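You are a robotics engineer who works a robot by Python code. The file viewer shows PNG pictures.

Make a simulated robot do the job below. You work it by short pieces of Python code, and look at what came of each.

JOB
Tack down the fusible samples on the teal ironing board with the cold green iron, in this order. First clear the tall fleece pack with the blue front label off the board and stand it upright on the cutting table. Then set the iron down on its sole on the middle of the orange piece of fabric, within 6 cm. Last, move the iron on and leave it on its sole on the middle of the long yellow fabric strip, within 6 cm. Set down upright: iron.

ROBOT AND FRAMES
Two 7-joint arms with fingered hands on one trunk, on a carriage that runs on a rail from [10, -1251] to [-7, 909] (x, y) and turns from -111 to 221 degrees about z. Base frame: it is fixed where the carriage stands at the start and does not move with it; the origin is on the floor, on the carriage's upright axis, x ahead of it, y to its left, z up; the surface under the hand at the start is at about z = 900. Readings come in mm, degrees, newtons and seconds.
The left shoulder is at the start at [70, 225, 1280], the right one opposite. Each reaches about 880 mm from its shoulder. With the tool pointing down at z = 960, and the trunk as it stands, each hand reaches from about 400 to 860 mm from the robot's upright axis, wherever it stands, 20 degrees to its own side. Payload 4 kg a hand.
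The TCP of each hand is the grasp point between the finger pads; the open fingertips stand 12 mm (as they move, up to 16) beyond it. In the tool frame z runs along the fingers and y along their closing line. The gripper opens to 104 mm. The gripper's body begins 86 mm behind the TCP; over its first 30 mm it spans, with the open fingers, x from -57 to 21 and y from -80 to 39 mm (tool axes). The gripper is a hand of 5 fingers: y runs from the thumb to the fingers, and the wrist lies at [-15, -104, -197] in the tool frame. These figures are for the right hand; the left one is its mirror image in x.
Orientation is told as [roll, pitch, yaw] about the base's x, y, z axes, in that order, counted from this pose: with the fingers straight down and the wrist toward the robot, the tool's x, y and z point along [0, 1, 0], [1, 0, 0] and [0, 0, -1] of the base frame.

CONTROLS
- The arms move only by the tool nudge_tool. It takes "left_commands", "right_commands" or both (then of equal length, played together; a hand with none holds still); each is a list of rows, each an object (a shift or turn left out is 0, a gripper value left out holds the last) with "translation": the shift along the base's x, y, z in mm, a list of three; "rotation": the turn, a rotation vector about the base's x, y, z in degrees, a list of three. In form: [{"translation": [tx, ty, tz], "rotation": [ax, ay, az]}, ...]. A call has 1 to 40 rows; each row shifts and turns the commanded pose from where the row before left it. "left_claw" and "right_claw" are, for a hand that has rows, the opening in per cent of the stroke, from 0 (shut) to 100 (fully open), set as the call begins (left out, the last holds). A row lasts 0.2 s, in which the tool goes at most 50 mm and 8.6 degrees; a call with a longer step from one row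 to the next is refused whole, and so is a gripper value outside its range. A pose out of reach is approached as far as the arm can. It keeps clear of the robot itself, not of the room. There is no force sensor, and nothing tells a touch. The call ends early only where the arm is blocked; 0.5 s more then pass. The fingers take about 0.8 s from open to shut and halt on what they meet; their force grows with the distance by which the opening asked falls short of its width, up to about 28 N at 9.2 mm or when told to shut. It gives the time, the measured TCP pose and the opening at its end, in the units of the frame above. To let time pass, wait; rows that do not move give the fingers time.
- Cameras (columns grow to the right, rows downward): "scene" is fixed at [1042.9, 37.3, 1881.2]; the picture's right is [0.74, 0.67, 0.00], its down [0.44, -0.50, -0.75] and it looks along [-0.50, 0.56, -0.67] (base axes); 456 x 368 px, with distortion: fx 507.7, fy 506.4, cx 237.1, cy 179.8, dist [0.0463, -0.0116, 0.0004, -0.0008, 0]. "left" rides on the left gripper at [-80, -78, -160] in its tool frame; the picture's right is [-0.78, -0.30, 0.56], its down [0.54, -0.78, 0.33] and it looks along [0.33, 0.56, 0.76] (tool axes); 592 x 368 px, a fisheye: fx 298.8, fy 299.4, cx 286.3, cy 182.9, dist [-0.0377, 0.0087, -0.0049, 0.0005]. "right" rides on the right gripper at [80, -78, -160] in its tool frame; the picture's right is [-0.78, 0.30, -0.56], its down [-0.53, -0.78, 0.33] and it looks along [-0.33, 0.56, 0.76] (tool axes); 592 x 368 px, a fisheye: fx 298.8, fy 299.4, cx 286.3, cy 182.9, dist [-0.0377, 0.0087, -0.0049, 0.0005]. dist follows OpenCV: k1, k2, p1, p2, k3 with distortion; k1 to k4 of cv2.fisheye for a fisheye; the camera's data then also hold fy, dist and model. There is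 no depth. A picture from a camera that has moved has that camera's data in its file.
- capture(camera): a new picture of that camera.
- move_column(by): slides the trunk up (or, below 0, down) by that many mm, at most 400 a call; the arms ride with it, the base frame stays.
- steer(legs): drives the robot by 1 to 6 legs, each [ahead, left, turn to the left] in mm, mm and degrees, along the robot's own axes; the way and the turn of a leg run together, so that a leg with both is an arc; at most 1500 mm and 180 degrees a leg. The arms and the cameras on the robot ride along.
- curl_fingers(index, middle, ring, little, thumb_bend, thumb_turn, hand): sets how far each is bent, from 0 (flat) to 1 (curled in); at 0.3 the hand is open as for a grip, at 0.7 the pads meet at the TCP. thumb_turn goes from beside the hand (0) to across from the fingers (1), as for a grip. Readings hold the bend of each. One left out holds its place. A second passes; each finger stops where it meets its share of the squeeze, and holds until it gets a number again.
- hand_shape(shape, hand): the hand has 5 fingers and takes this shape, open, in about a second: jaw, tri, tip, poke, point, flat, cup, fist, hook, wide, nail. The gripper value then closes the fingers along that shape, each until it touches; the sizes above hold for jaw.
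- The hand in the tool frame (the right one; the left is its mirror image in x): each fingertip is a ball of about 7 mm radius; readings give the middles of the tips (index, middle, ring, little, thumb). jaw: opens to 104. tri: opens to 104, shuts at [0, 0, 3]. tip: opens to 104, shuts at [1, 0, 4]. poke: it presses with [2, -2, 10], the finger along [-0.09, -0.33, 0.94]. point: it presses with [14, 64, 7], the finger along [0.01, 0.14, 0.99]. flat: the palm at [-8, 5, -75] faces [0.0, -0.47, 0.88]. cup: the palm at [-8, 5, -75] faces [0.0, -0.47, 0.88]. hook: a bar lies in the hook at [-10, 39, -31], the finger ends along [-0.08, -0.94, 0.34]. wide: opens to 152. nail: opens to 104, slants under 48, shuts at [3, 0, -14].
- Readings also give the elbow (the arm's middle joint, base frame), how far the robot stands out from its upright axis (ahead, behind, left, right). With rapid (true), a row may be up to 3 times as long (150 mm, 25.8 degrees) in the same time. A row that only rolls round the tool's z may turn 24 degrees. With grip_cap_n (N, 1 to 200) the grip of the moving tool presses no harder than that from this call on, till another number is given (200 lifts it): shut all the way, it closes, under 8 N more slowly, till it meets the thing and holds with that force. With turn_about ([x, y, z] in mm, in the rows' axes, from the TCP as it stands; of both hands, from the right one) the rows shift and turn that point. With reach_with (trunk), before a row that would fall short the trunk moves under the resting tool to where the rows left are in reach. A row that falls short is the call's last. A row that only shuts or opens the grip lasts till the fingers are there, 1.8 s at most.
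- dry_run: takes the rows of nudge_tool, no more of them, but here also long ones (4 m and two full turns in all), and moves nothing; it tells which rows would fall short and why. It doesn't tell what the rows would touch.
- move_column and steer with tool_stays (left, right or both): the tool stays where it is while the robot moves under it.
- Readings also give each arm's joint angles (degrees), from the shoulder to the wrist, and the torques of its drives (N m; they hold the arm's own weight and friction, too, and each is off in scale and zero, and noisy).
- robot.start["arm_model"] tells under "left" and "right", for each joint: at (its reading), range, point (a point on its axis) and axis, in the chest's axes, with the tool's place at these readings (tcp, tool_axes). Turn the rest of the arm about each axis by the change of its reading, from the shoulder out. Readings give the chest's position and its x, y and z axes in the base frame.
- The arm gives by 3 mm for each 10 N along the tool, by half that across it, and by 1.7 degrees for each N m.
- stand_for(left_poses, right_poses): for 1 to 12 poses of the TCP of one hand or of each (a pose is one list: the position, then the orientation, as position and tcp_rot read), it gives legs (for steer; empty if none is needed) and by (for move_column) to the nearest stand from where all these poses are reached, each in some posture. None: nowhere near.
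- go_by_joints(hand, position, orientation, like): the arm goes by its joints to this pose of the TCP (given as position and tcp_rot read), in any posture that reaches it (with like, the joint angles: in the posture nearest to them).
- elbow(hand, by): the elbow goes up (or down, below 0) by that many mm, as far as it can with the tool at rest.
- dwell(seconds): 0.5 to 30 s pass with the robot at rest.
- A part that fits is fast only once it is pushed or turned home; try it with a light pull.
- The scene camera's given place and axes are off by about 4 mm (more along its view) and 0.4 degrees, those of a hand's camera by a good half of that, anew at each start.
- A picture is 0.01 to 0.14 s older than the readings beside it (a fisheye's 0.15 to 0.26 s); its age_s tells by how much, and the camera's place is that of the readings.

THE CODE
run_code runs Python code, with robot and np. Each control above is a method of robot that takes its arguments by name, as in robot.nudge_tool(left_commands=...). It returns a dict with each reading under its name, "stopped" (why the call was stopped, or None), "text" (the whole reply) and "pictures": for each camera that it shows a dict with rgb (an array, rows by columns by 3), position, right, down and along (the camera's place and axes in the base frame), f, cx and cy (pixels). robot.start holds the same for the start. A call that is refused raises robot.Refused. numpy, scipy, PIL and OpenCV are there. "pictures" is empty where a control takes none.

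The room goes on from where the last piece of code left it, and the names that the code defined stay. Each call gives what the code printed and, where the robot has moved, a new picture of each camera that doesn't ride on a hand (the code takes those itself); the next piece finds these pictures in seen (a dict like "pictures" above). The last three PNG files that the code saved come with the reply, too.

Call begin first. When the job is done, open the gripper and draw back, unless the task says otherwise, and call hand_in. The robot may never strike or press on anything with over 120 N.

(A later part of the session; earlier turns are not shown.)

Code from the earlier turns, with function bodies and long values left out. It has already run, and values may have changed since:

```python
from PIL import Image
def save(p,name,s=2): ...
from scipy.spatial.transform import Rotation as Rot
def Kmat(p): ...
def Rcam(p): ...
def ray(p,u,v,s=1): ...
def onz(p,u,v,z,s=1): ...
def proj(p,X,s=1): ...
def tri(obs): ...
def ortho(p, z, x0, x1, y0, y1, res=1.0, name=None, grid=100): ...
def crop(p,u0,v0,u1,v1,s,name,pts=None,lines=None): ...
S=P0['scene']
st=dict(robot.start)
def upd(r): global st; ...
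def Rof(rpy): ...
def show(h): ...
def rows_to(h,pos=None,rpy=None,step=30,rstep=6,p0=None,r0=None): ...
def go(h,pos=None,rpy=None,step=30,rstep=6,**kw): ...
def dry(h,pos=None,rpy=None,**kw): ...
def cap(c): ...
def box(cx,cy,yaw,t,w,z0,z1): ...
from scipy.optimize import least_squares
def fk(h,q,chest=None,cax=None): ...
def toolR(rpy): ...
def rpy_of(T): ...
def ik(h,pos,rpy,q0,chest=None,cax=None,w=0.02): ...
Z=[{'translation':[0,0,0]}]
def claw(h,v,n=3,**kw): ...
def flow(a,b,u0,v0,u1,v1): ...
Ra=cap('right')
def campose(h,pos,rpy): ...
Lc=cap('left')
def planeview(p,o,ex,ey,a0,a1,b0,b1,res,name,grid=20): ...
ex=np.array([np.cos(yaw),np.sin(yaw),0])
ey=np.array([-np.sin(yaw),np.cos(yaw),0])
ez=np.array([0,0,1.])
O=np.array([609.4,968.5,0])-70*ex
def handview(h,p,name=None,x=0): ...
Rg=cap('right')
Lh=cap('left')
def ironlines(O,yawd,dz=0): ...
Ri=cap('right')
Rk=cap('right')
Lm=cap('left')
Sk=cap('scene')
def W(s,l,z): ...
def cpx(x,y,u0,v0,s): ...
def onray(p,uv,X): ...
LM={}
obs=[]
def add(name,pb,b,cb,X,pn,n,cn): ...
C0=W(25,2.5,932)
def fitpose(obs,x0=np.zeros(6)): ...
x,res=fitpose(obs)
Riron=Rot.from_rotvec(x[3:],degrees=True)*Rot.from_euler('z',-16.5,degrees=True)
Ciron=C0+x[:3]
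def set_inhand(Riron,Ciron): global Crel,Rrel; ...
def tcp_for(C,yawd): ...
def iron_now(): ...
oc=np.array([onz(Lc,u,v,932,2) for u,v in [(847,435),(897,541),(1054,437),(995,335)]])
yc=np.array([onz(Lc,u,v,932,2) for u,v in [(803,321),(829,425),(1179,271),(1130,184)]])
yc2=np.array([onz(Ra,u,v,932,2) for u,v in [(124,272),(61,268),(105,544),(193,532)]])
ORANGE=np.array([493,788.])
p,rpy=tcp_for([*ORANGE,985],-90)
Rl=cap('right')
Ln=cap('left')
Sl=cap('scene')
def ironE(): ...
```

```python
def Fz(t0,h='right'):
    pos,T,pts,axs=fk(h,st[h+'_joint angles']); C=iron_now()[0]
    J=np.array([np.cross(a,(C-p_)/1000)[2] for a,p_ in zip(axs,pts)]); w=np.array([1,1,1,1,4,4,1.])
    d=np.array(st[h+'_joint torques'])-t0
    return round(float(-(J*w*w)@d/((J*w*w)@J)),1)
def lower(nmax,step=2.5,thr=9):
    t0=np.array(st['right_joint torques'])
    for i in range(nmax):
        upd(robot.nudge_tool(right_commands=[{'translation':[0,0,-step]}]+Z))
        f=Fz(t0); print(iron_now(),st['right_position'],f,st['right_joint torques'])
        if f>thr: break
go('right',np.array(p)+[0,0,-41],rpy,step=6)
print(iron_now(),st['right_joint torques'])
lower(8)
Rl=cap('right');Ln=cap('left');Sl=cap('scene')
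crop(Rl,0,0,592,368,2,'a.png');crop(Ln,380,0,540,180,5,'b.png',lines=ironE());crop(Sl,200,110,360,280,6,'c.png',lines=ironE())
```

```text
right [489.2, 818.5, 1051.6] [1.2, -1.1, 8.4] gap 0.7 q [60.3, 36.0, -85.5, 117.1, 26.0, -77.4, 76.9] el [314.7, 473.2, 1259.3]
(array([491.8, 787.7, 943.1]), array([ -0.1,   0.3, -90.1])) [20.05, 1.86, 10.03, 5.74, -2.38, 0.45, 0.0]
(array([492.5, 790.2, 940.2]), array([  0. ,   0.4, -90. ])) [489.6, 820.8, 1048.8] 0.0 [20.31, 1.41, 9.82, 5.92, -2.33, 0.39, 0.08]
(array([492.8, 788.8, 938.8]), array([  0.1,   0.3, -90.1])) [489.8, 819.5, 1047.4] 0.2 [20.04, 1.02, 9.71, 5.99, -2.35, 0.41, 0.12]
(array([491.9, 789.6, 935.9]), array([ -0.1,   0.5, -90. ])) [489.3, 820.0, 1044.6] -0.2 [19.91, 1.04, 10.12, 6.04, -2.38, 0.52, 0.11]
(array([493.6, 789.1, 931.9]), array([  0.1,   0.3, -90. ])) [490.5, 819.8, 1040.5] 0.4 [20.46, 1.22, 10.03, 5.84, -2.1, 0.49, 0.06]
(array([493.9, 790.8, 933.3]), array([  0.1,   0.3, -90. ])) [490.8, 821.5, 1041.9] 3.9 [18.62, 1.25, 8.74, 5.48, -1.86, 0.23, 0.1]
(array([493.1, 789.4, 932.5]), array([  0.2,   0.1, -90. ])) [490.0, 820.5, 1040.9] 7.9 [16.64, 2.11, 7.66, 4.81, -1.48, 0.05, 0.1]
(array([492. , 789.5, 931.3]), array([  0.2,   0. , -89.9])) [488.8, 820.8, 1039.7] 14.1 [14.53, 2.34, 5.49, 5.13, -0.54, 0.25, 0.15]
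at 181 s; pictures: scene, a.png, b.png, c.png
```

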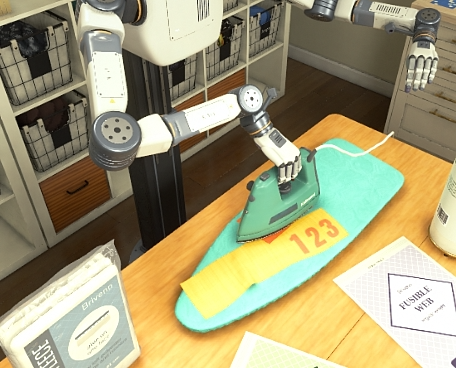

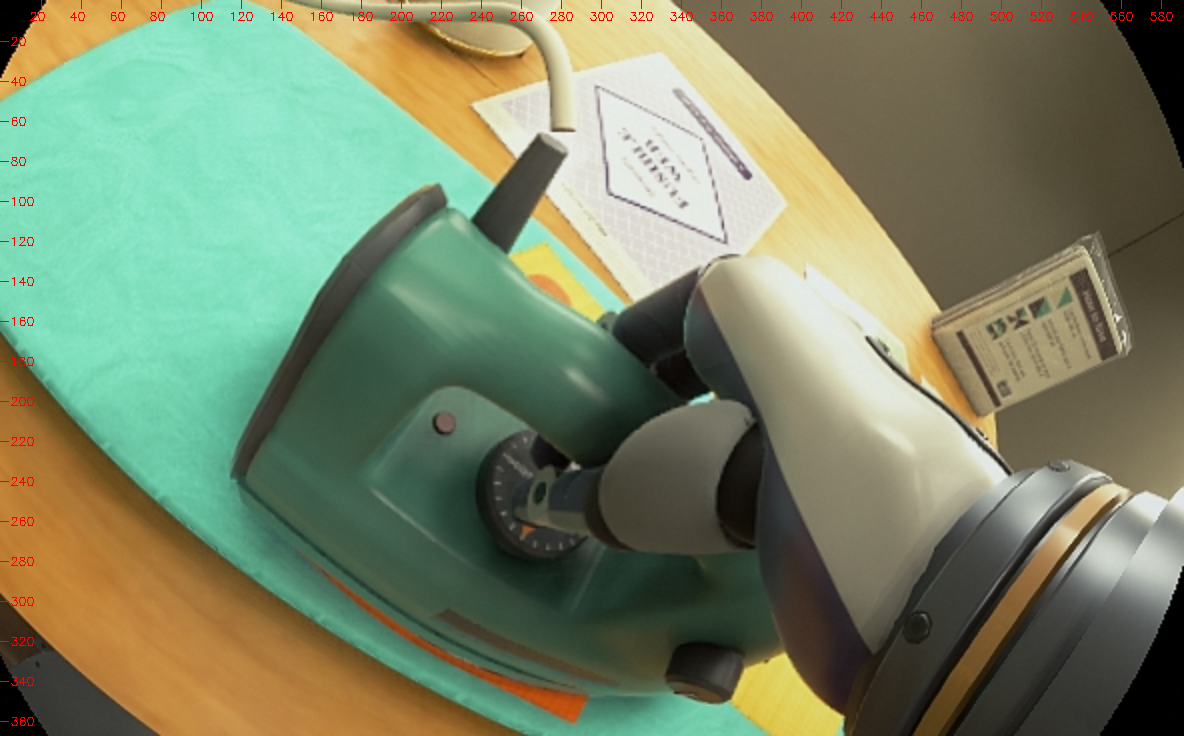

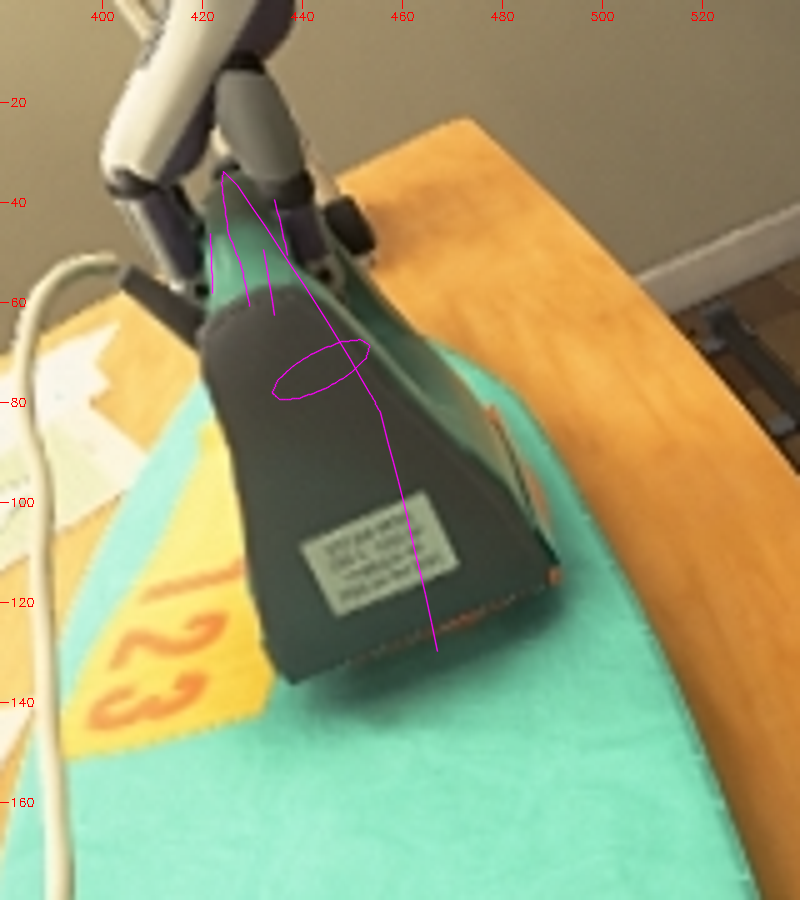

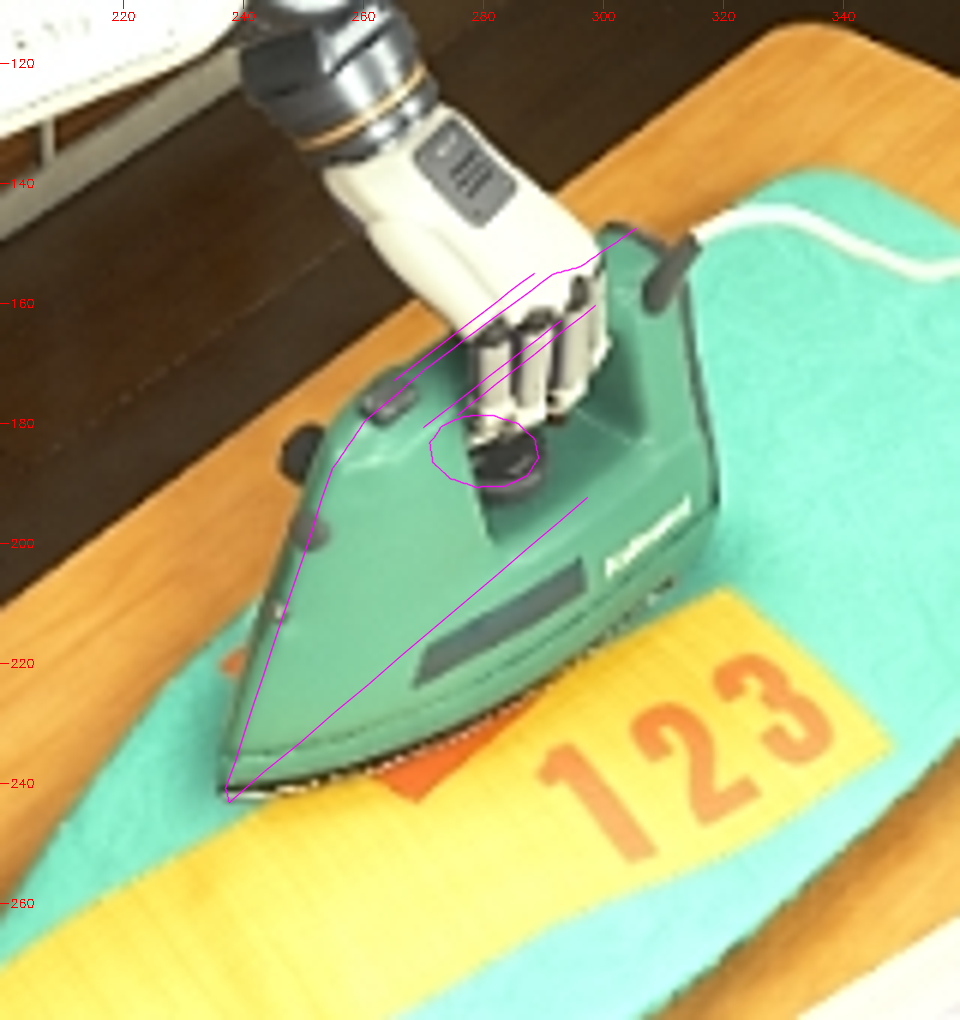

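```python
upd(robot.nudge_tool(right_commands=[{'translation':[0,0,2.5]}]*2)); show('right'); print(st['right_joint torques'])
upd(robot.nudge_tool(right_commands=[{'translation':[0,0,2.5]}]*2+Z*3,right_claw=60)); show('right'); print(st['right_bend'],st['right_fingertips'],st['right_joint torques'])
Rm=cap('right')
claw('right',100,n=3)
go('right',np.array(st['right_position'])+[0,0,95],None,step=15)
upd(robot.dwell(seconds=3))
Rn=cap('right');Ln=cap('left');Sn=cap('scene')
EO=ironlines([492,814.5,0],-90,2)
crop(Rm,100,0,460,368,3,'a.png',lines=EO);crop(Rn,0,0,592,368,2,'b.png',lines=EO);crop(Sn,200,110,360,280,6,'c.png',lines=EO)
```

```text
right [490.8, 819.5, 1040.2] [0.9, -1.1, 8.6] gap 4.6 q [59.7, 35.6, -86.4, 116.0, 24.9, -76.6, 77.3] el [316.8, 473.9, 1257.3]
[19.98, 1.08, 9.63, 5.96, -2.21, 0.4, 0.13]
right [490.3, 819.5, 1045.3] [0.9, -1.1, 8.6] gap 64.1 q [60.0, 35.6, -86.1, 116.3, 25.4, -77.0, 77.0] el [316.6, 471.9, 1257.0]
[0.46, 0.46, 0.46, 0.46, 0.45, 0.99] [[5.3, 38.1, 3.6], [-10.5, 37.8, 3.7], [-26.5, 38.8, 0.1], [-43.0, 40.2, -11.9], [-0.4, -39.3, 3.1]] [14.68, 1.74, 5.78, 3.96, -0.94, 0.26, 0.0]
right [490.4, 819.5, 1045.3] [0.9, -1.1, 8.6] gap 97.1 q [60.0, 35.6, -86.0, 116.3, 25.4, -77.0, 77.0] el [316.6, 471.9, 1257.0]
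[0.31, 0.3, 0.3, 0.31, 0.35, 0.97] [[6.1, 56.6, 2.7], [-11.3, 59.2, 3.5], [-27.8, 60.6, -0.5], [-42.7, 55.4, -19.9], [0.0, -59.3, 0.2]] [14.92, 2.16, 5.68, 4.23, -0.91, 0.19, 0.01]
right [489.5, 819.9, 1139.7] [0.9, -1.1, 8.6] gap 97.1 q [69.6, 36.1, -80.1, 122.4, 38.2, -85.8, 75.1] el [334.1, 470.7, 1305.0]
at 201 s; pictures: scene, a.png, b.png, c.png
```

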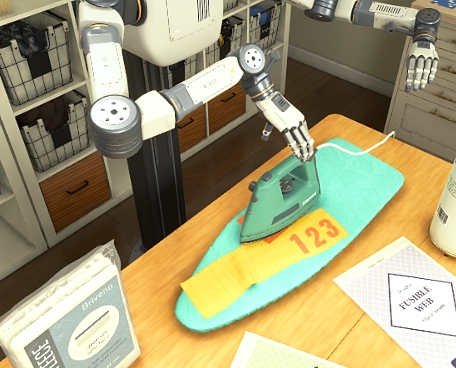

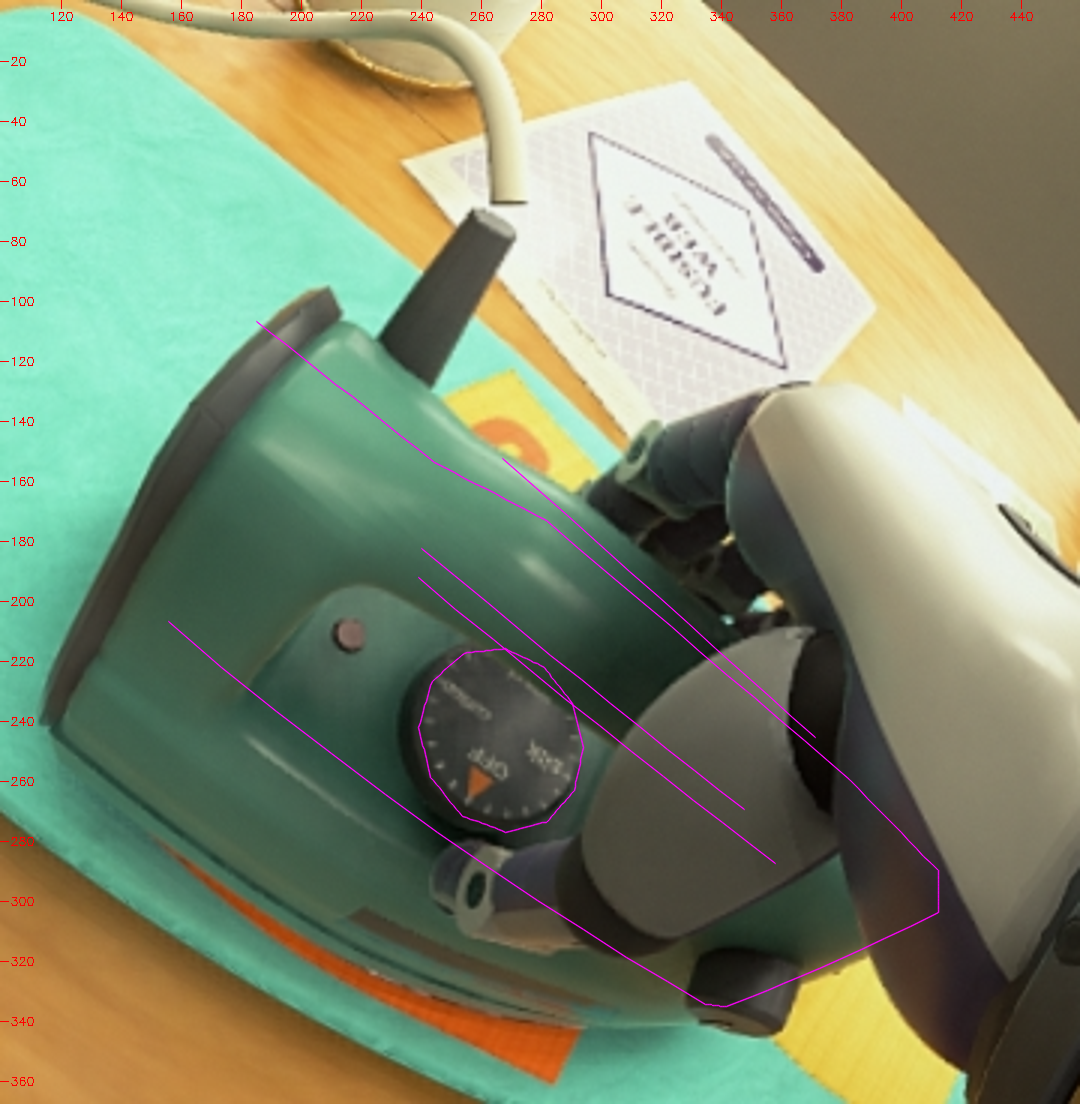

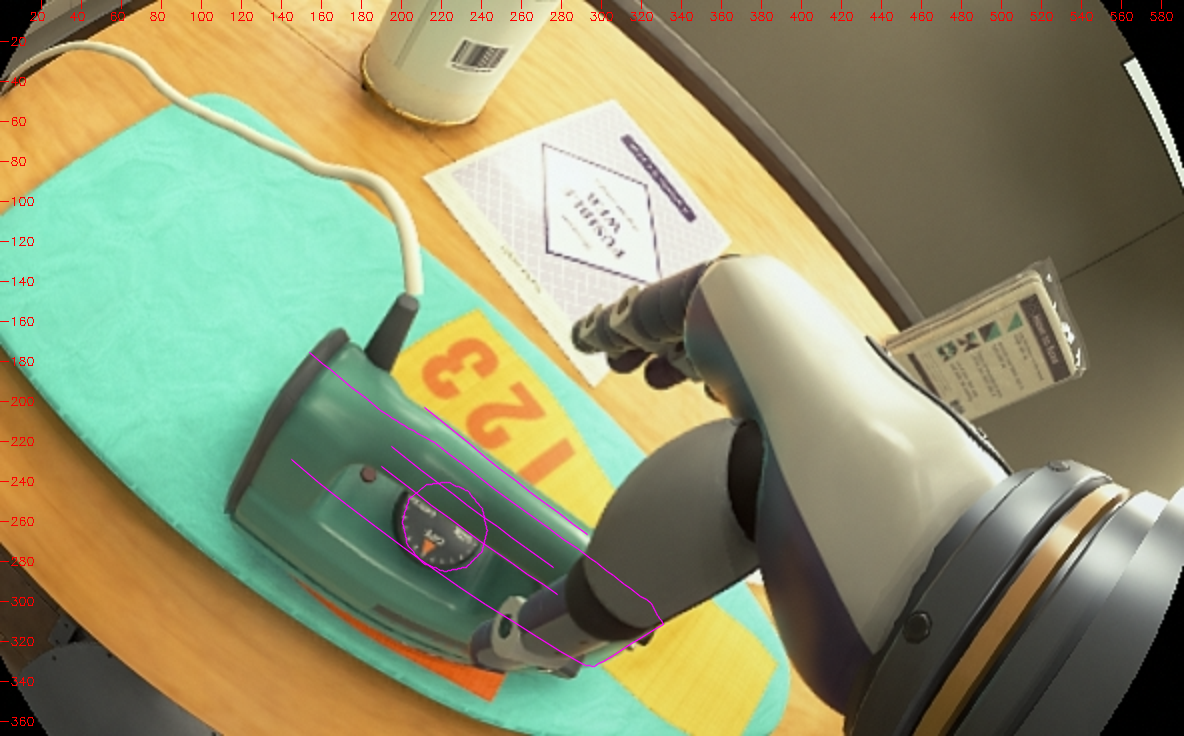

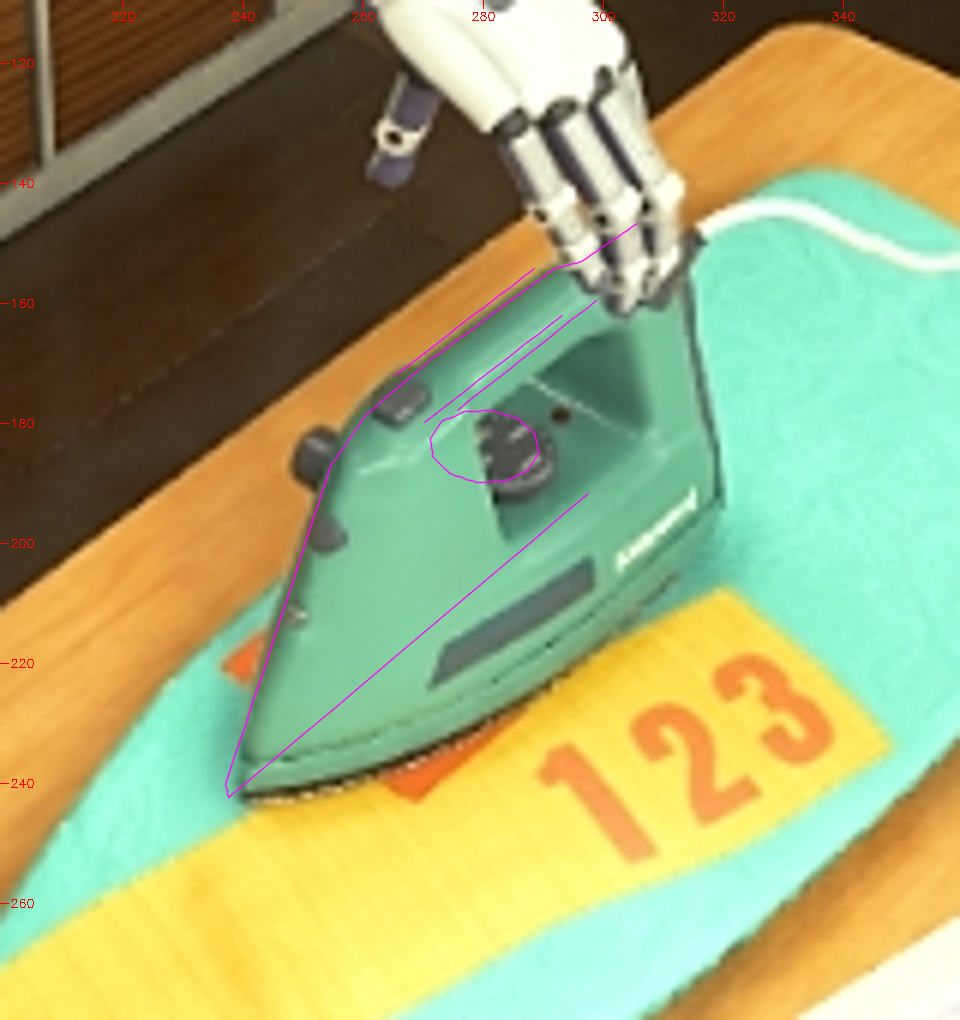

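```python
upd(robot.dwell(seconds=3))
yw=np.radians(-88); ex2=np.array([np.cos(yw),np.sin(yw),0]); ey2=np.array([-np.sin(yw),np.cos(yw),0]); O2=np.array([493,816,0.])
ims=[planeview(p_,O2+[0,0,1079],ex2,ey2,-120,130,-60,60,0.3,None) for p_ in (Rn,Rm)]
ims.append(planeview(Rg,O+[0,0,1077],ex,ey,-120,130,-60,60,0.3,None))
Image.fromarray(np.vstack(ims)).save('a.png')
Sn=cap('scene')
print('nose',onz(Sn,239.5,242.3,934).round(),'first nose',onz(S,377.1,219.5,932).round(),W(161,2,932).round())
ortho(Sn,932,350,750,400,1000,0.6,'b.png',grid=50)
```

```text
nose [495. 659. 934.] first nose [705. 954. 932.] [697. 945. 932.]
at 208 s; pictures: scene, a.png, b.png
```

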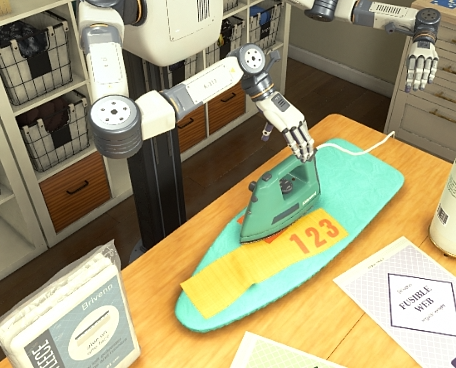

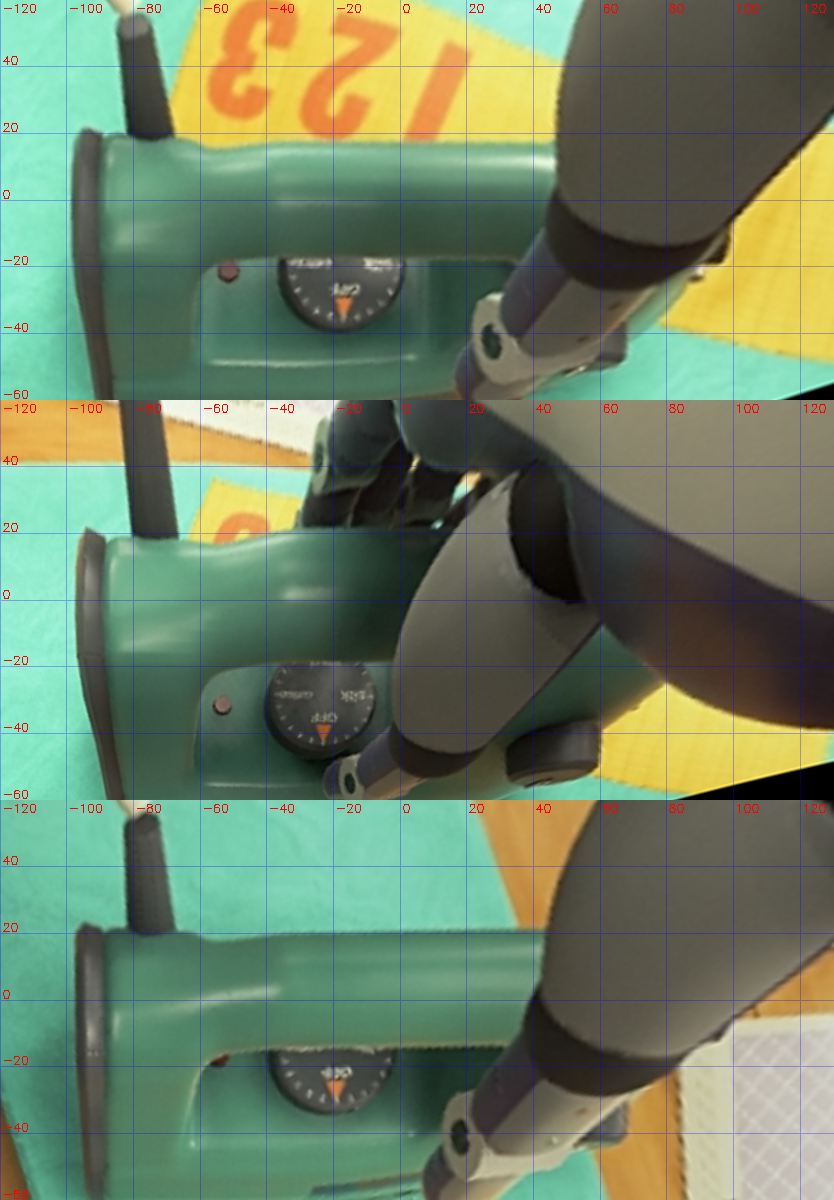

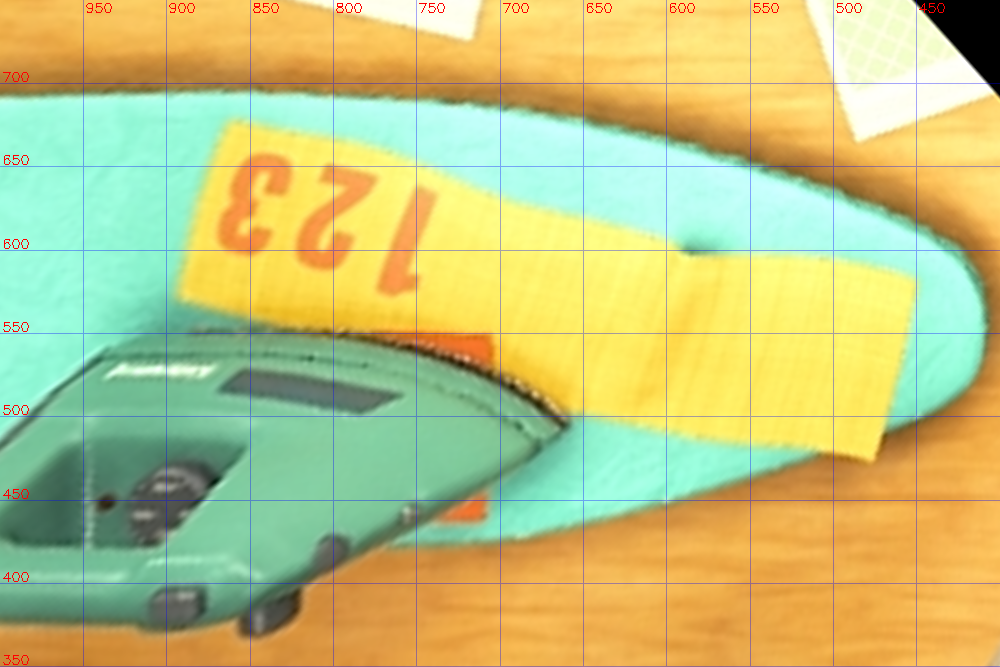

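```python
G2=O2-8.5*ex2-1.0*ey2; print(G2)
go('right',[G2[0],G2[1],1120],[0,0,7],step=10)
go('right',[G2[0],G2[1],1048],[0,0,7],step=10)
claw('right',55,n=4,grip_cap_n=6)
Ro=cap('right');Lo=cap('left');So=cap('scene')
claw('right',0,n=8,grip_cap_n=6)
Rp=cap('right');Lp=cap('left');Sp=cap('scene')
crop(Rp,100,0,460,368,3,'a.png');crop(Lp,380,0,540,180,5,'b.png');crop(Sp,200,110,360,280,6,'c.png')
```

```text
[491.70396345 824.45992253   0.        ]
right [493.3, 825.0, 1120.1] [0.2, -0.1, 6.7] gap 97.1 q [68.0, 34.1, -81.3, 120.0, 36.4, -86.7, 76.4] el [336.2, 481.0, 1290.7]
right [491.7, 824.2, 1048.1] [0.1, 0.1, 7.1] gap 97.1 q [61.4, 33.9, -86.2, 115.4, 27.5, -79.5, 77.7] el [325.4, 482.8, 1259.6]
right [491.3, 824.6, 1047.4] [0.1, 0.1, 7.1] gap 57.5 q [61.3, 33.9, -86.3, 115.3, 27.4, -79.4, 77.7] el [320.3, 484.3, 1257.6]
[0.48, 0.48, 0.48, 0.48, 0.48, 1.0] [[6.2, 35.6, 3.3], [-11.2, 36.0, 3.6], [-27.4, 36.2, 0.2], [-42.9, 37.7, -12.4], [-0.3, -36.0, 2.6]] [15.28, 1.95, 5.67, 4.05, -0.87, 0.16, 0.05]
right [491.2, 823.9, 1046.7] [0.2, 0.1, 7.2] gap 4.0 q [61.3, 33.9, -86.3, 115.3, 27.3, -79.2, 77.7] el [320.3, 484.3, 1257.6]
[0.68, 0.71, 0.71, 0.69, 0.69, 1.0] [[5.6, 10.9, 3.1], [-10.4, 4.6, 3.8], [-27.3, 4.7, 0.8], [-43.7, 11.3, -12.1], [-0.2, -8.9, 3.0]] [16.49, 1.7, 6.8, 3.91, -1.21, 0.22, 0.1]
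at 223 s; pictures: scene, a.png, b.png, c.png
```

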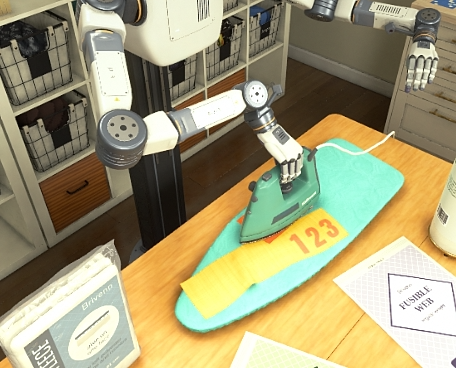

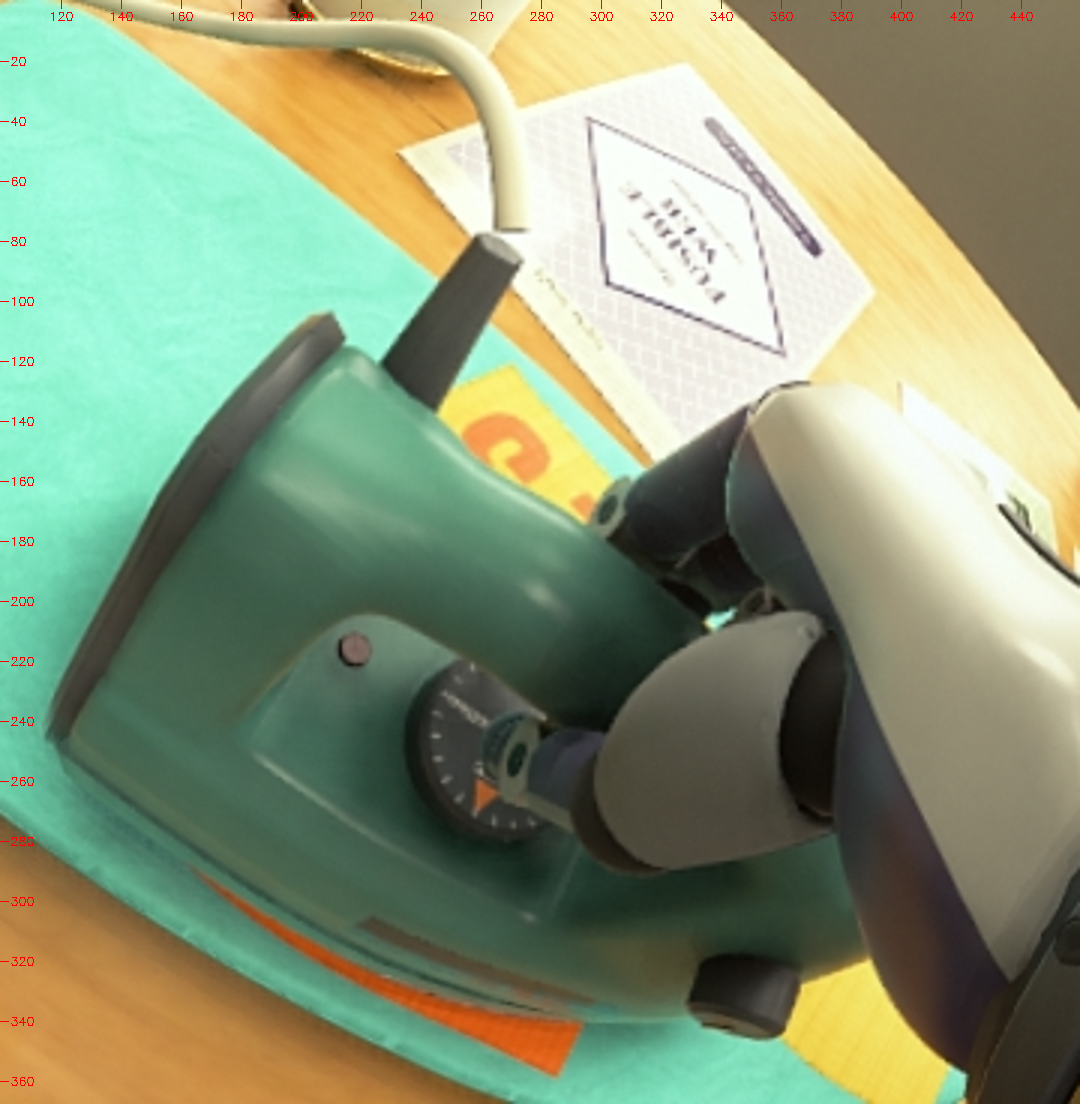

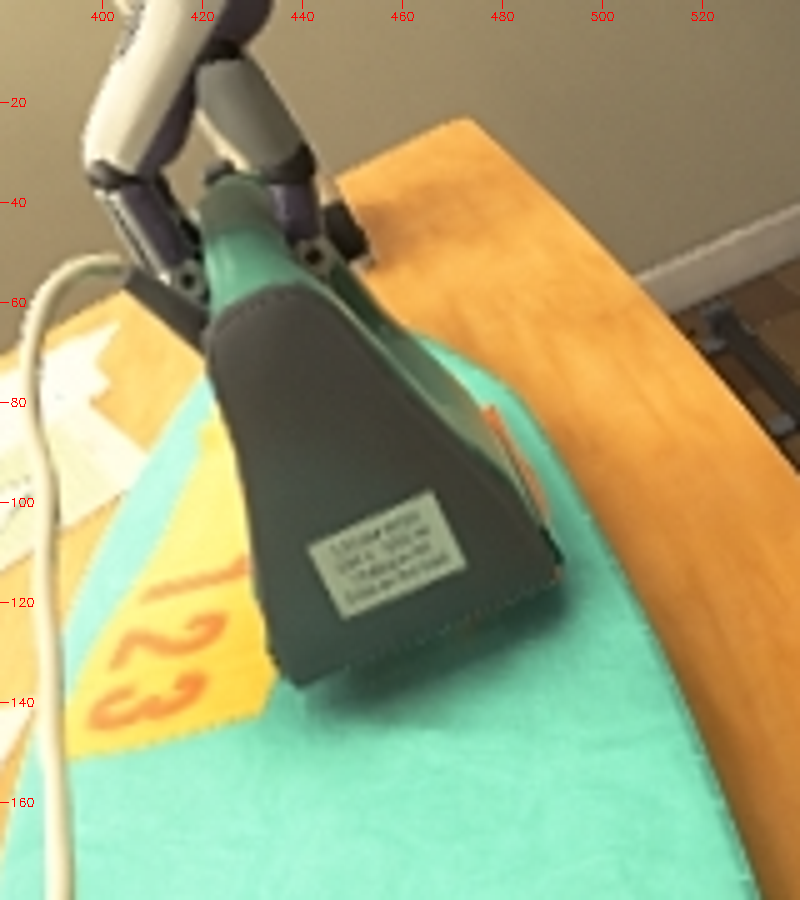

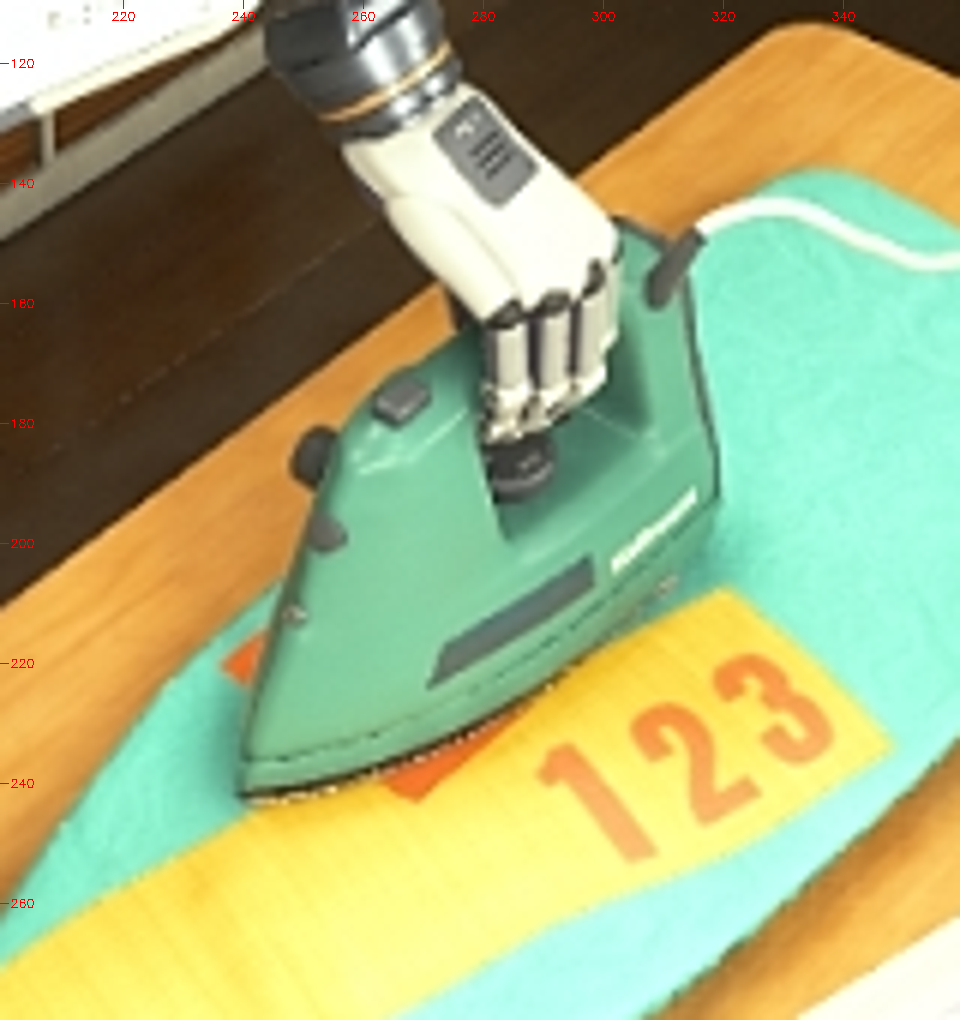

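```python
claw('right',0,n=4,grip_cap_n=200)
upd(robot.curl_fingers(index=0.76,middle=0.80,ring=0.80,little=0.78,thumb_bend=0.76,hand='right')); show('right'); print(st['right_bend'],st['right_joint torques'])
upd(robot.nudge_tool(right_commands=[{'translation':[0,0,5]}]*9)); show('right'); print(st['right_bend'],st['right_fingertips'],st['right_joint torques'])
upd(robot.dwell(seconds=1))
Rq=cap('right');Lq=cap('left');Sq=cap('scene')
print(iron_now())
crop(Rq,100,0,460,368,3,'a.png');crop(Lq,380,0,540,180,5,'b.png');crop(Sq,200,110,360,280,6,'c.png')
```

```text
right [491.5, 822.7, 1045.9] [0.2, 0.1, 7.4] gap 5.5 q [61.2, 33.9, -86.4, 115.3, 27.2, -79.2, 77.6] el [320.3, 484.3, 1257.6]
[0.7, 0.73, 0.71, 0.69, 0.74, 1.0] [[6.8, 9.8, 3.6], [-10.6, -0.3, -1.1], [-27.3, 4.7, 0.8], [-42.3, 10.8, -11.9], [1.8, -3.9, 1.7]] [19.55, 1.91, 9.01, 5.56, -1.7, 0.28, 0.19]
right [490.9, 824.9, 1045.3] [0.6, 0.2, 7.4] gap 0.2 q [61.1, 34.0, -86.2, 115.2, 27.5, -78.7, 77.6] el [321.7, 480.3, 1260.5]
[0.71, 0.77, 0.76, 0.73, 0.73, 1.0] [20.8, 2.21, 10.06, 5.65, -2.26, 0.18, 0.11]
right [492.0, 826.1, 1094.4] [0.3, 0.3, 7.4] gap 0.2 q [65.8, 34.3, -83.0, 118.9, 33.6, -84.0, 76.5] el [331.4, 479.6, 1280.4]
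[0.72, 0.77, 0.76, 0.73, 0.73, 1.0] [[4.6, 5.9, -0.6], [-10.4, -6.1, -9.4], [-25.3, -6.9, -8.9], [-40.6, 1.5, -14.3], [3.3, -4.8, 2.3]] [21.79, 2.23, 10.55, 4.26, -2.41, 0.2, 0.13]
(array([491.1, 791.3, 986.3]), array([ -1.3,  -0.8, -91.1]))
at 233 s; pictures: scene, a.png, b.png, c.png
```

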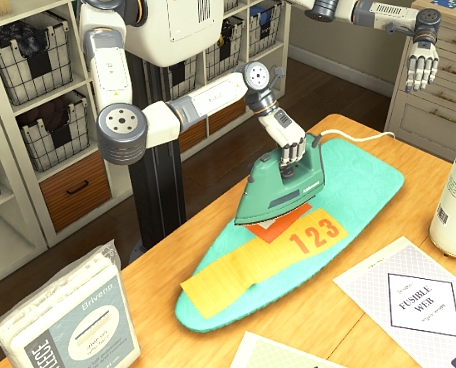

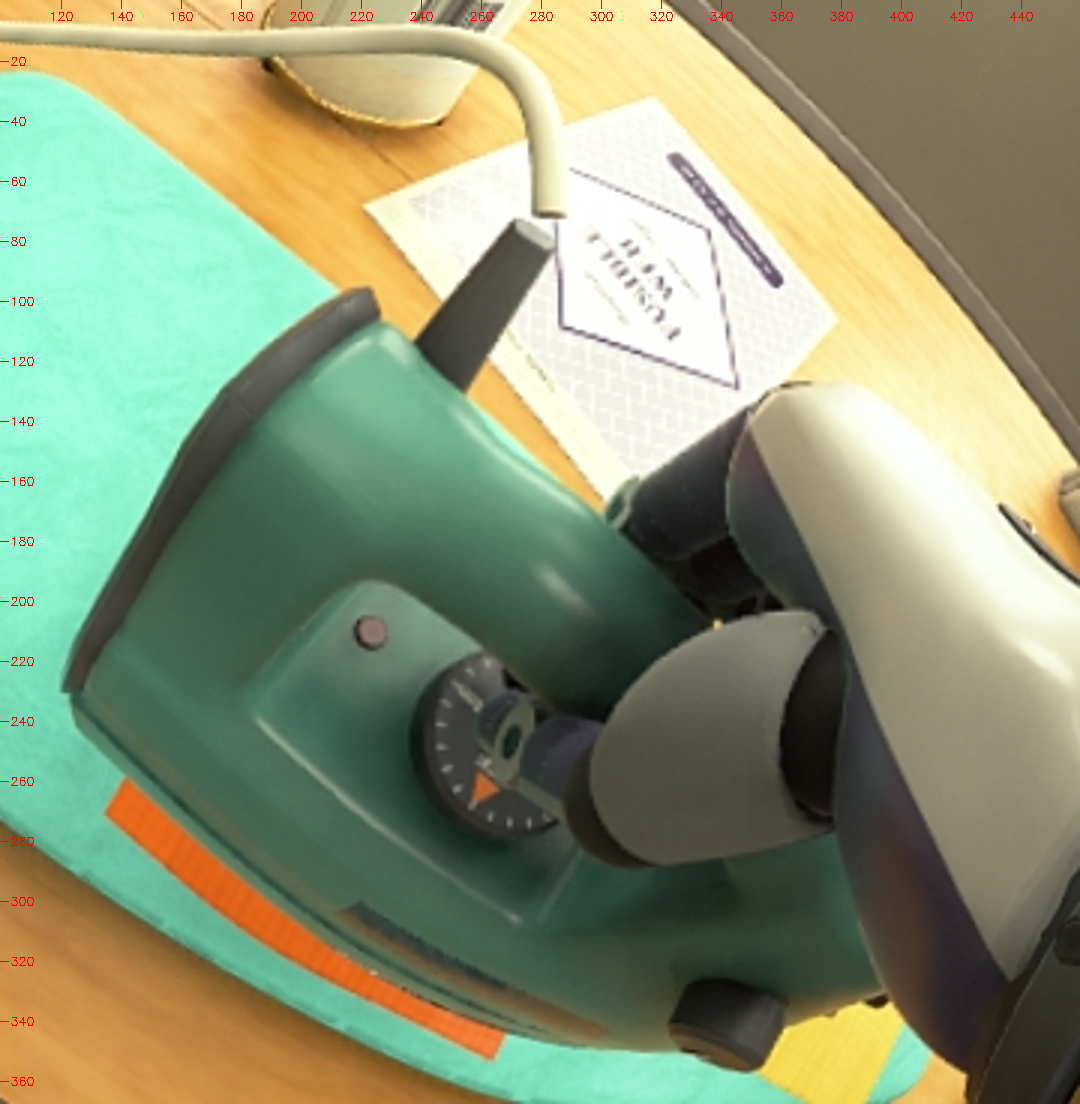

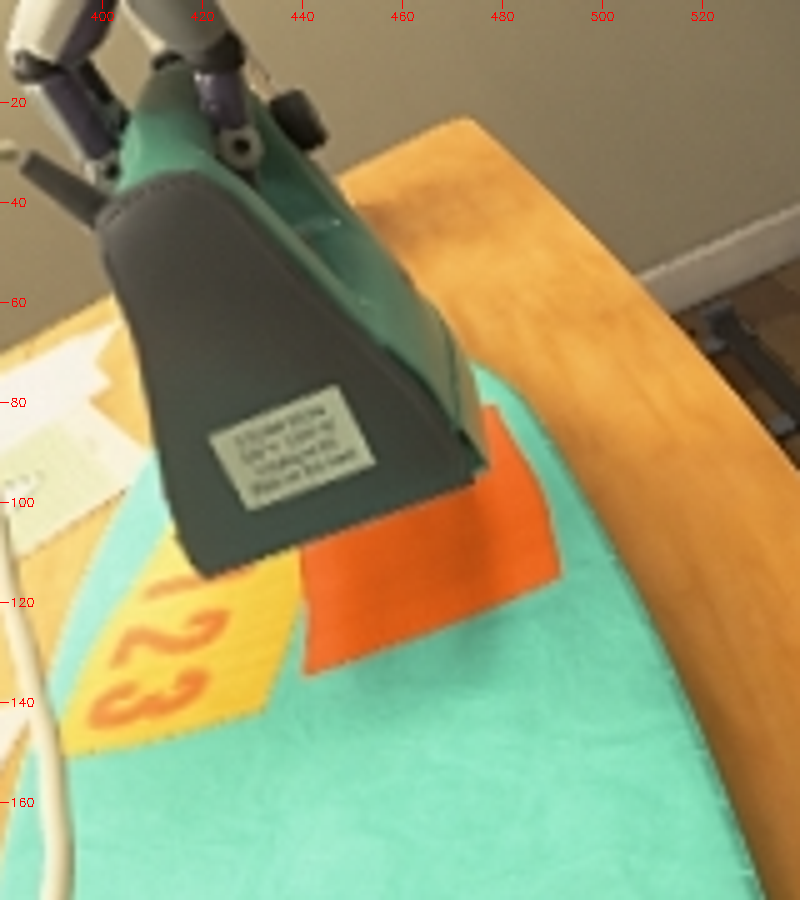

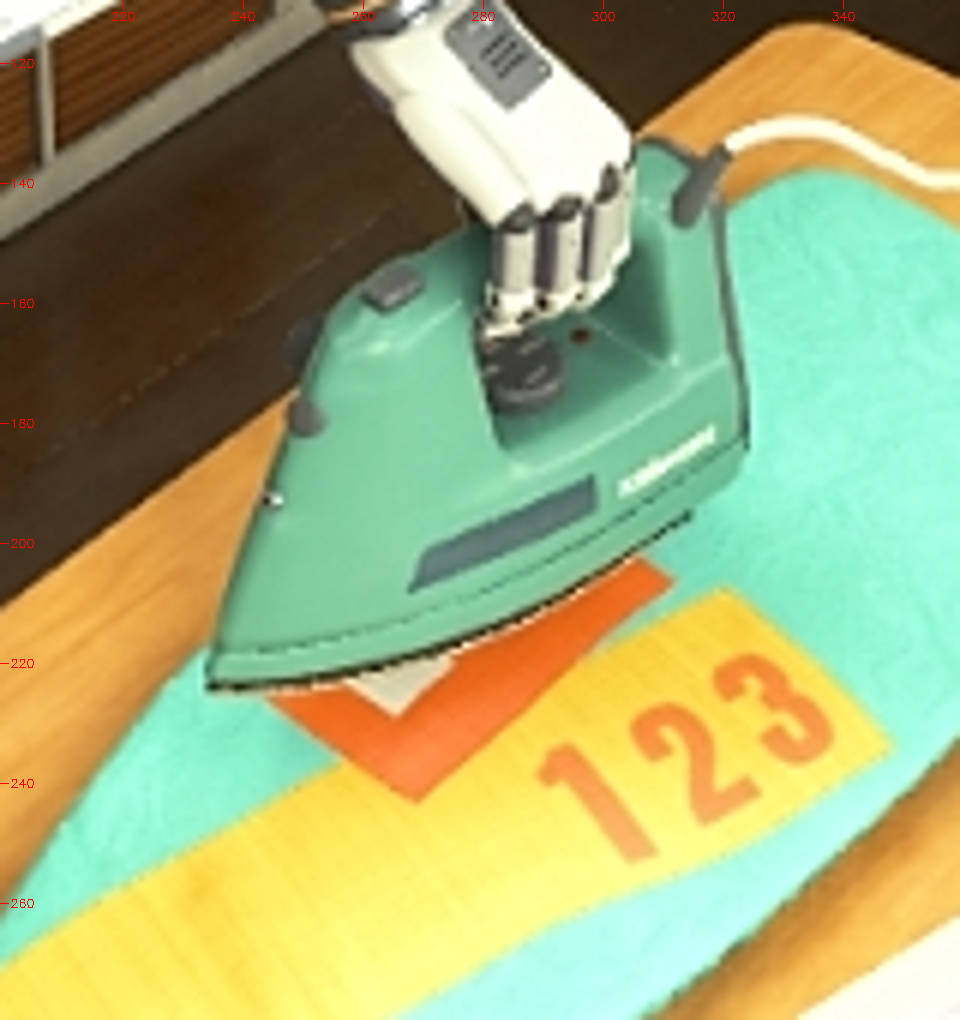

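```python
def W2(s,l,z): return O2+(s-1)*ex2+(l-2.5)*ey2+(z+2)*ez
LM={};obs=[]
for nm,b,n,X in [('s_nose',(238,795),(207,686),(161,2,933)),('s_nozzle',(293,613),(271,499),(133,2,1019)),('s_cap',(325,534),(305,417),(118,2,1050)),('s_button',(402,401),(391,288),(70,2,1095)),('s_wrt',(591,557),(596,476),(-12,52,985)),('s_wfb',(427,689),(408,594),(78,40,970)),('s_boot',(697,233),(722,153),(-72,36,1105))]:
    add(nm,Sp,b,(200,110,6),W2(*X),Sq,n,(200,110,6))
for nm,b,n,X in [('l_a',(307,546),(208,436),(-110,24,998)),('l_b',(432,490),(337,384),(-110,-20,998)),('l_c',(468,568),(377,463),(-112,-20,970)),('l_d',(344,620),(249,510),(-112,24,970)),('l_heel',(298,687),(205,579),(-112,54,950)),('l_boot',(128,275),(27,159),(-72,36,1105)),('l_knob',(345,228),(298,120),(72,-32,1045))]:
    add(nm,Lp,b,(380,0,5),W2(*X),Lq,n,(380,0,5))
for nm,b,n,X in [('r_lamp',(354,650),(371,632),(-44,2,1010)),('r_heel',(47,737),(63,690),(-112,-50,950)),('r_top',(330,313),(371,288),(-97,22,1078)),('r_boot',(498,247),(535,235),(-72,36,1105)),('r_knob',(743,995),(728,1023),(72,-32,1045)),('r_ptr',(478,810),(478,806),(-2,-16,1018))]:
    add(nm,Rp,b,(100,0,3),W2(*X),Rq,n,(100,0,3))
C0=W2(25,2.5,932)
x,res=fitpose(obs); print();print(x.round(1),res.round(1))
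Riron=Rot.from_rotvec(x[3:],degrees=True)*Rot.from_euler('z',-88,degrees=True); Ciron=C0+x[:3]
print('iron rpy',Riron.as_euler('xyz',degrees=True).round(1),'centre',Ciron.round(1))
set_inhand(Riron,Ciron)
YEL=np.array([568,664.])
p,rpy=tcp_for([*YEL,985],-102); print(p,rpy)
dry('right',p,rpy)
q,e=ik('right',p,rpy,st['right_joint angles']);print(q.round(),round(e,1),fk('right',q)[2].round())
```

```text
s_nose 3.8; s_nozzle 2.7; s_cap 5.3; s_button 4.8; s_wrt 7.2; s_wfb 10.0; s_boot 10.5; l_a 4.2; l_b 2.2; l_c 1.2; l_d 3.8; l_heel 4.9; l_boot 5.7; l_knob 3.9; r_lamp 0.4; r_heel 16.5; r_top 2.7; r_boot 6.5; r_knob 1.4; r_ptr 1.6; 
[-0.9 -2.1 50.1 -1.  -0.9 -6.8] [-0.4  0.4 -0.9  0.3 -0.5  0.6 -0.   0.4 -0.3  0.8 -0.2  0.5 -0.  -0.5
 -0.4 -0.2 -0.5 -0.4 -0.4  0.1 -0.5  0.2 -0.4 -0.4  0.5  0.4  0.8 -0.3
  0.   0.4 -0.2  0.9 -0.3 -0.1 -0.1 -0.8  0.1 -0.2 -0.2 -0.5]
iron rpy [  0.9  -1.  -94.8] centre [492.9 789.9 984.1]
[ 572.04443221  695.9259745  1095.79971262] [1.44879145 0.97653899 0.25105495]
every row is in reach
right fingertips at the last pose, as now bent (base frame): [[577.0, 701.0, 1096.0], [566.0, 686.0, 1104.0], [565.0, 671.0, 1103.0], [574.0, 655.0, 1109.0], [566.0, 700.0, 1093.0]]
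[ 67.  49. -79. 108.  42. -70.  65.] 0.0 [[  65.  726. 1397.]
 [  65.  656. 1397.]
 [ 127.  579. 1370.]
 [ 287.  414. 1307.]
 [ 357.  490. 1299.]
 [ 471.  675. 1294.]
 [ 503.  677. 1250.]]
at 236 s; pictures: scene
```

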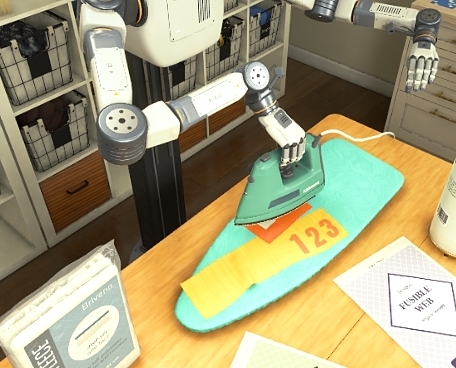

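```python
go('right',p,rpy,step=8,rstep=3)
upd(robot.dwell(seconds=1))
print(st['right_bend'],st['right_joint torques'],iron_now())
Rr=cap('right');Lr=cap('left');Sr=cap('scene')
crop(Rr,0,0,592,368,2,'a.png');crop(Lr,300,0,592,300,3,'b.png',lines=ironE());crop(Sr,170,80,420,340,4,'c.png',lines=ironE())
```

```text
right [571.2, 698.0, 1096.7] [1.4, 0.8, 0.5] gap 0.2 q [67.0, 48.7, -78.9, 108.4, 42.1, -69.6, 64.9] el [287.0, 412.5, 1306.0]
[0.72, 0.77, 0.76, 0.73, 0.73, 1.0] [23.12, 3.71, 11.59, 3.84, -2.14, 0.61, 0.19] (array([567.2, 665.9, 985.7]), array([   0.2,   -0. , -101.8]))
at 245 s; pictures: scene, a.png, b.png, c.png
```

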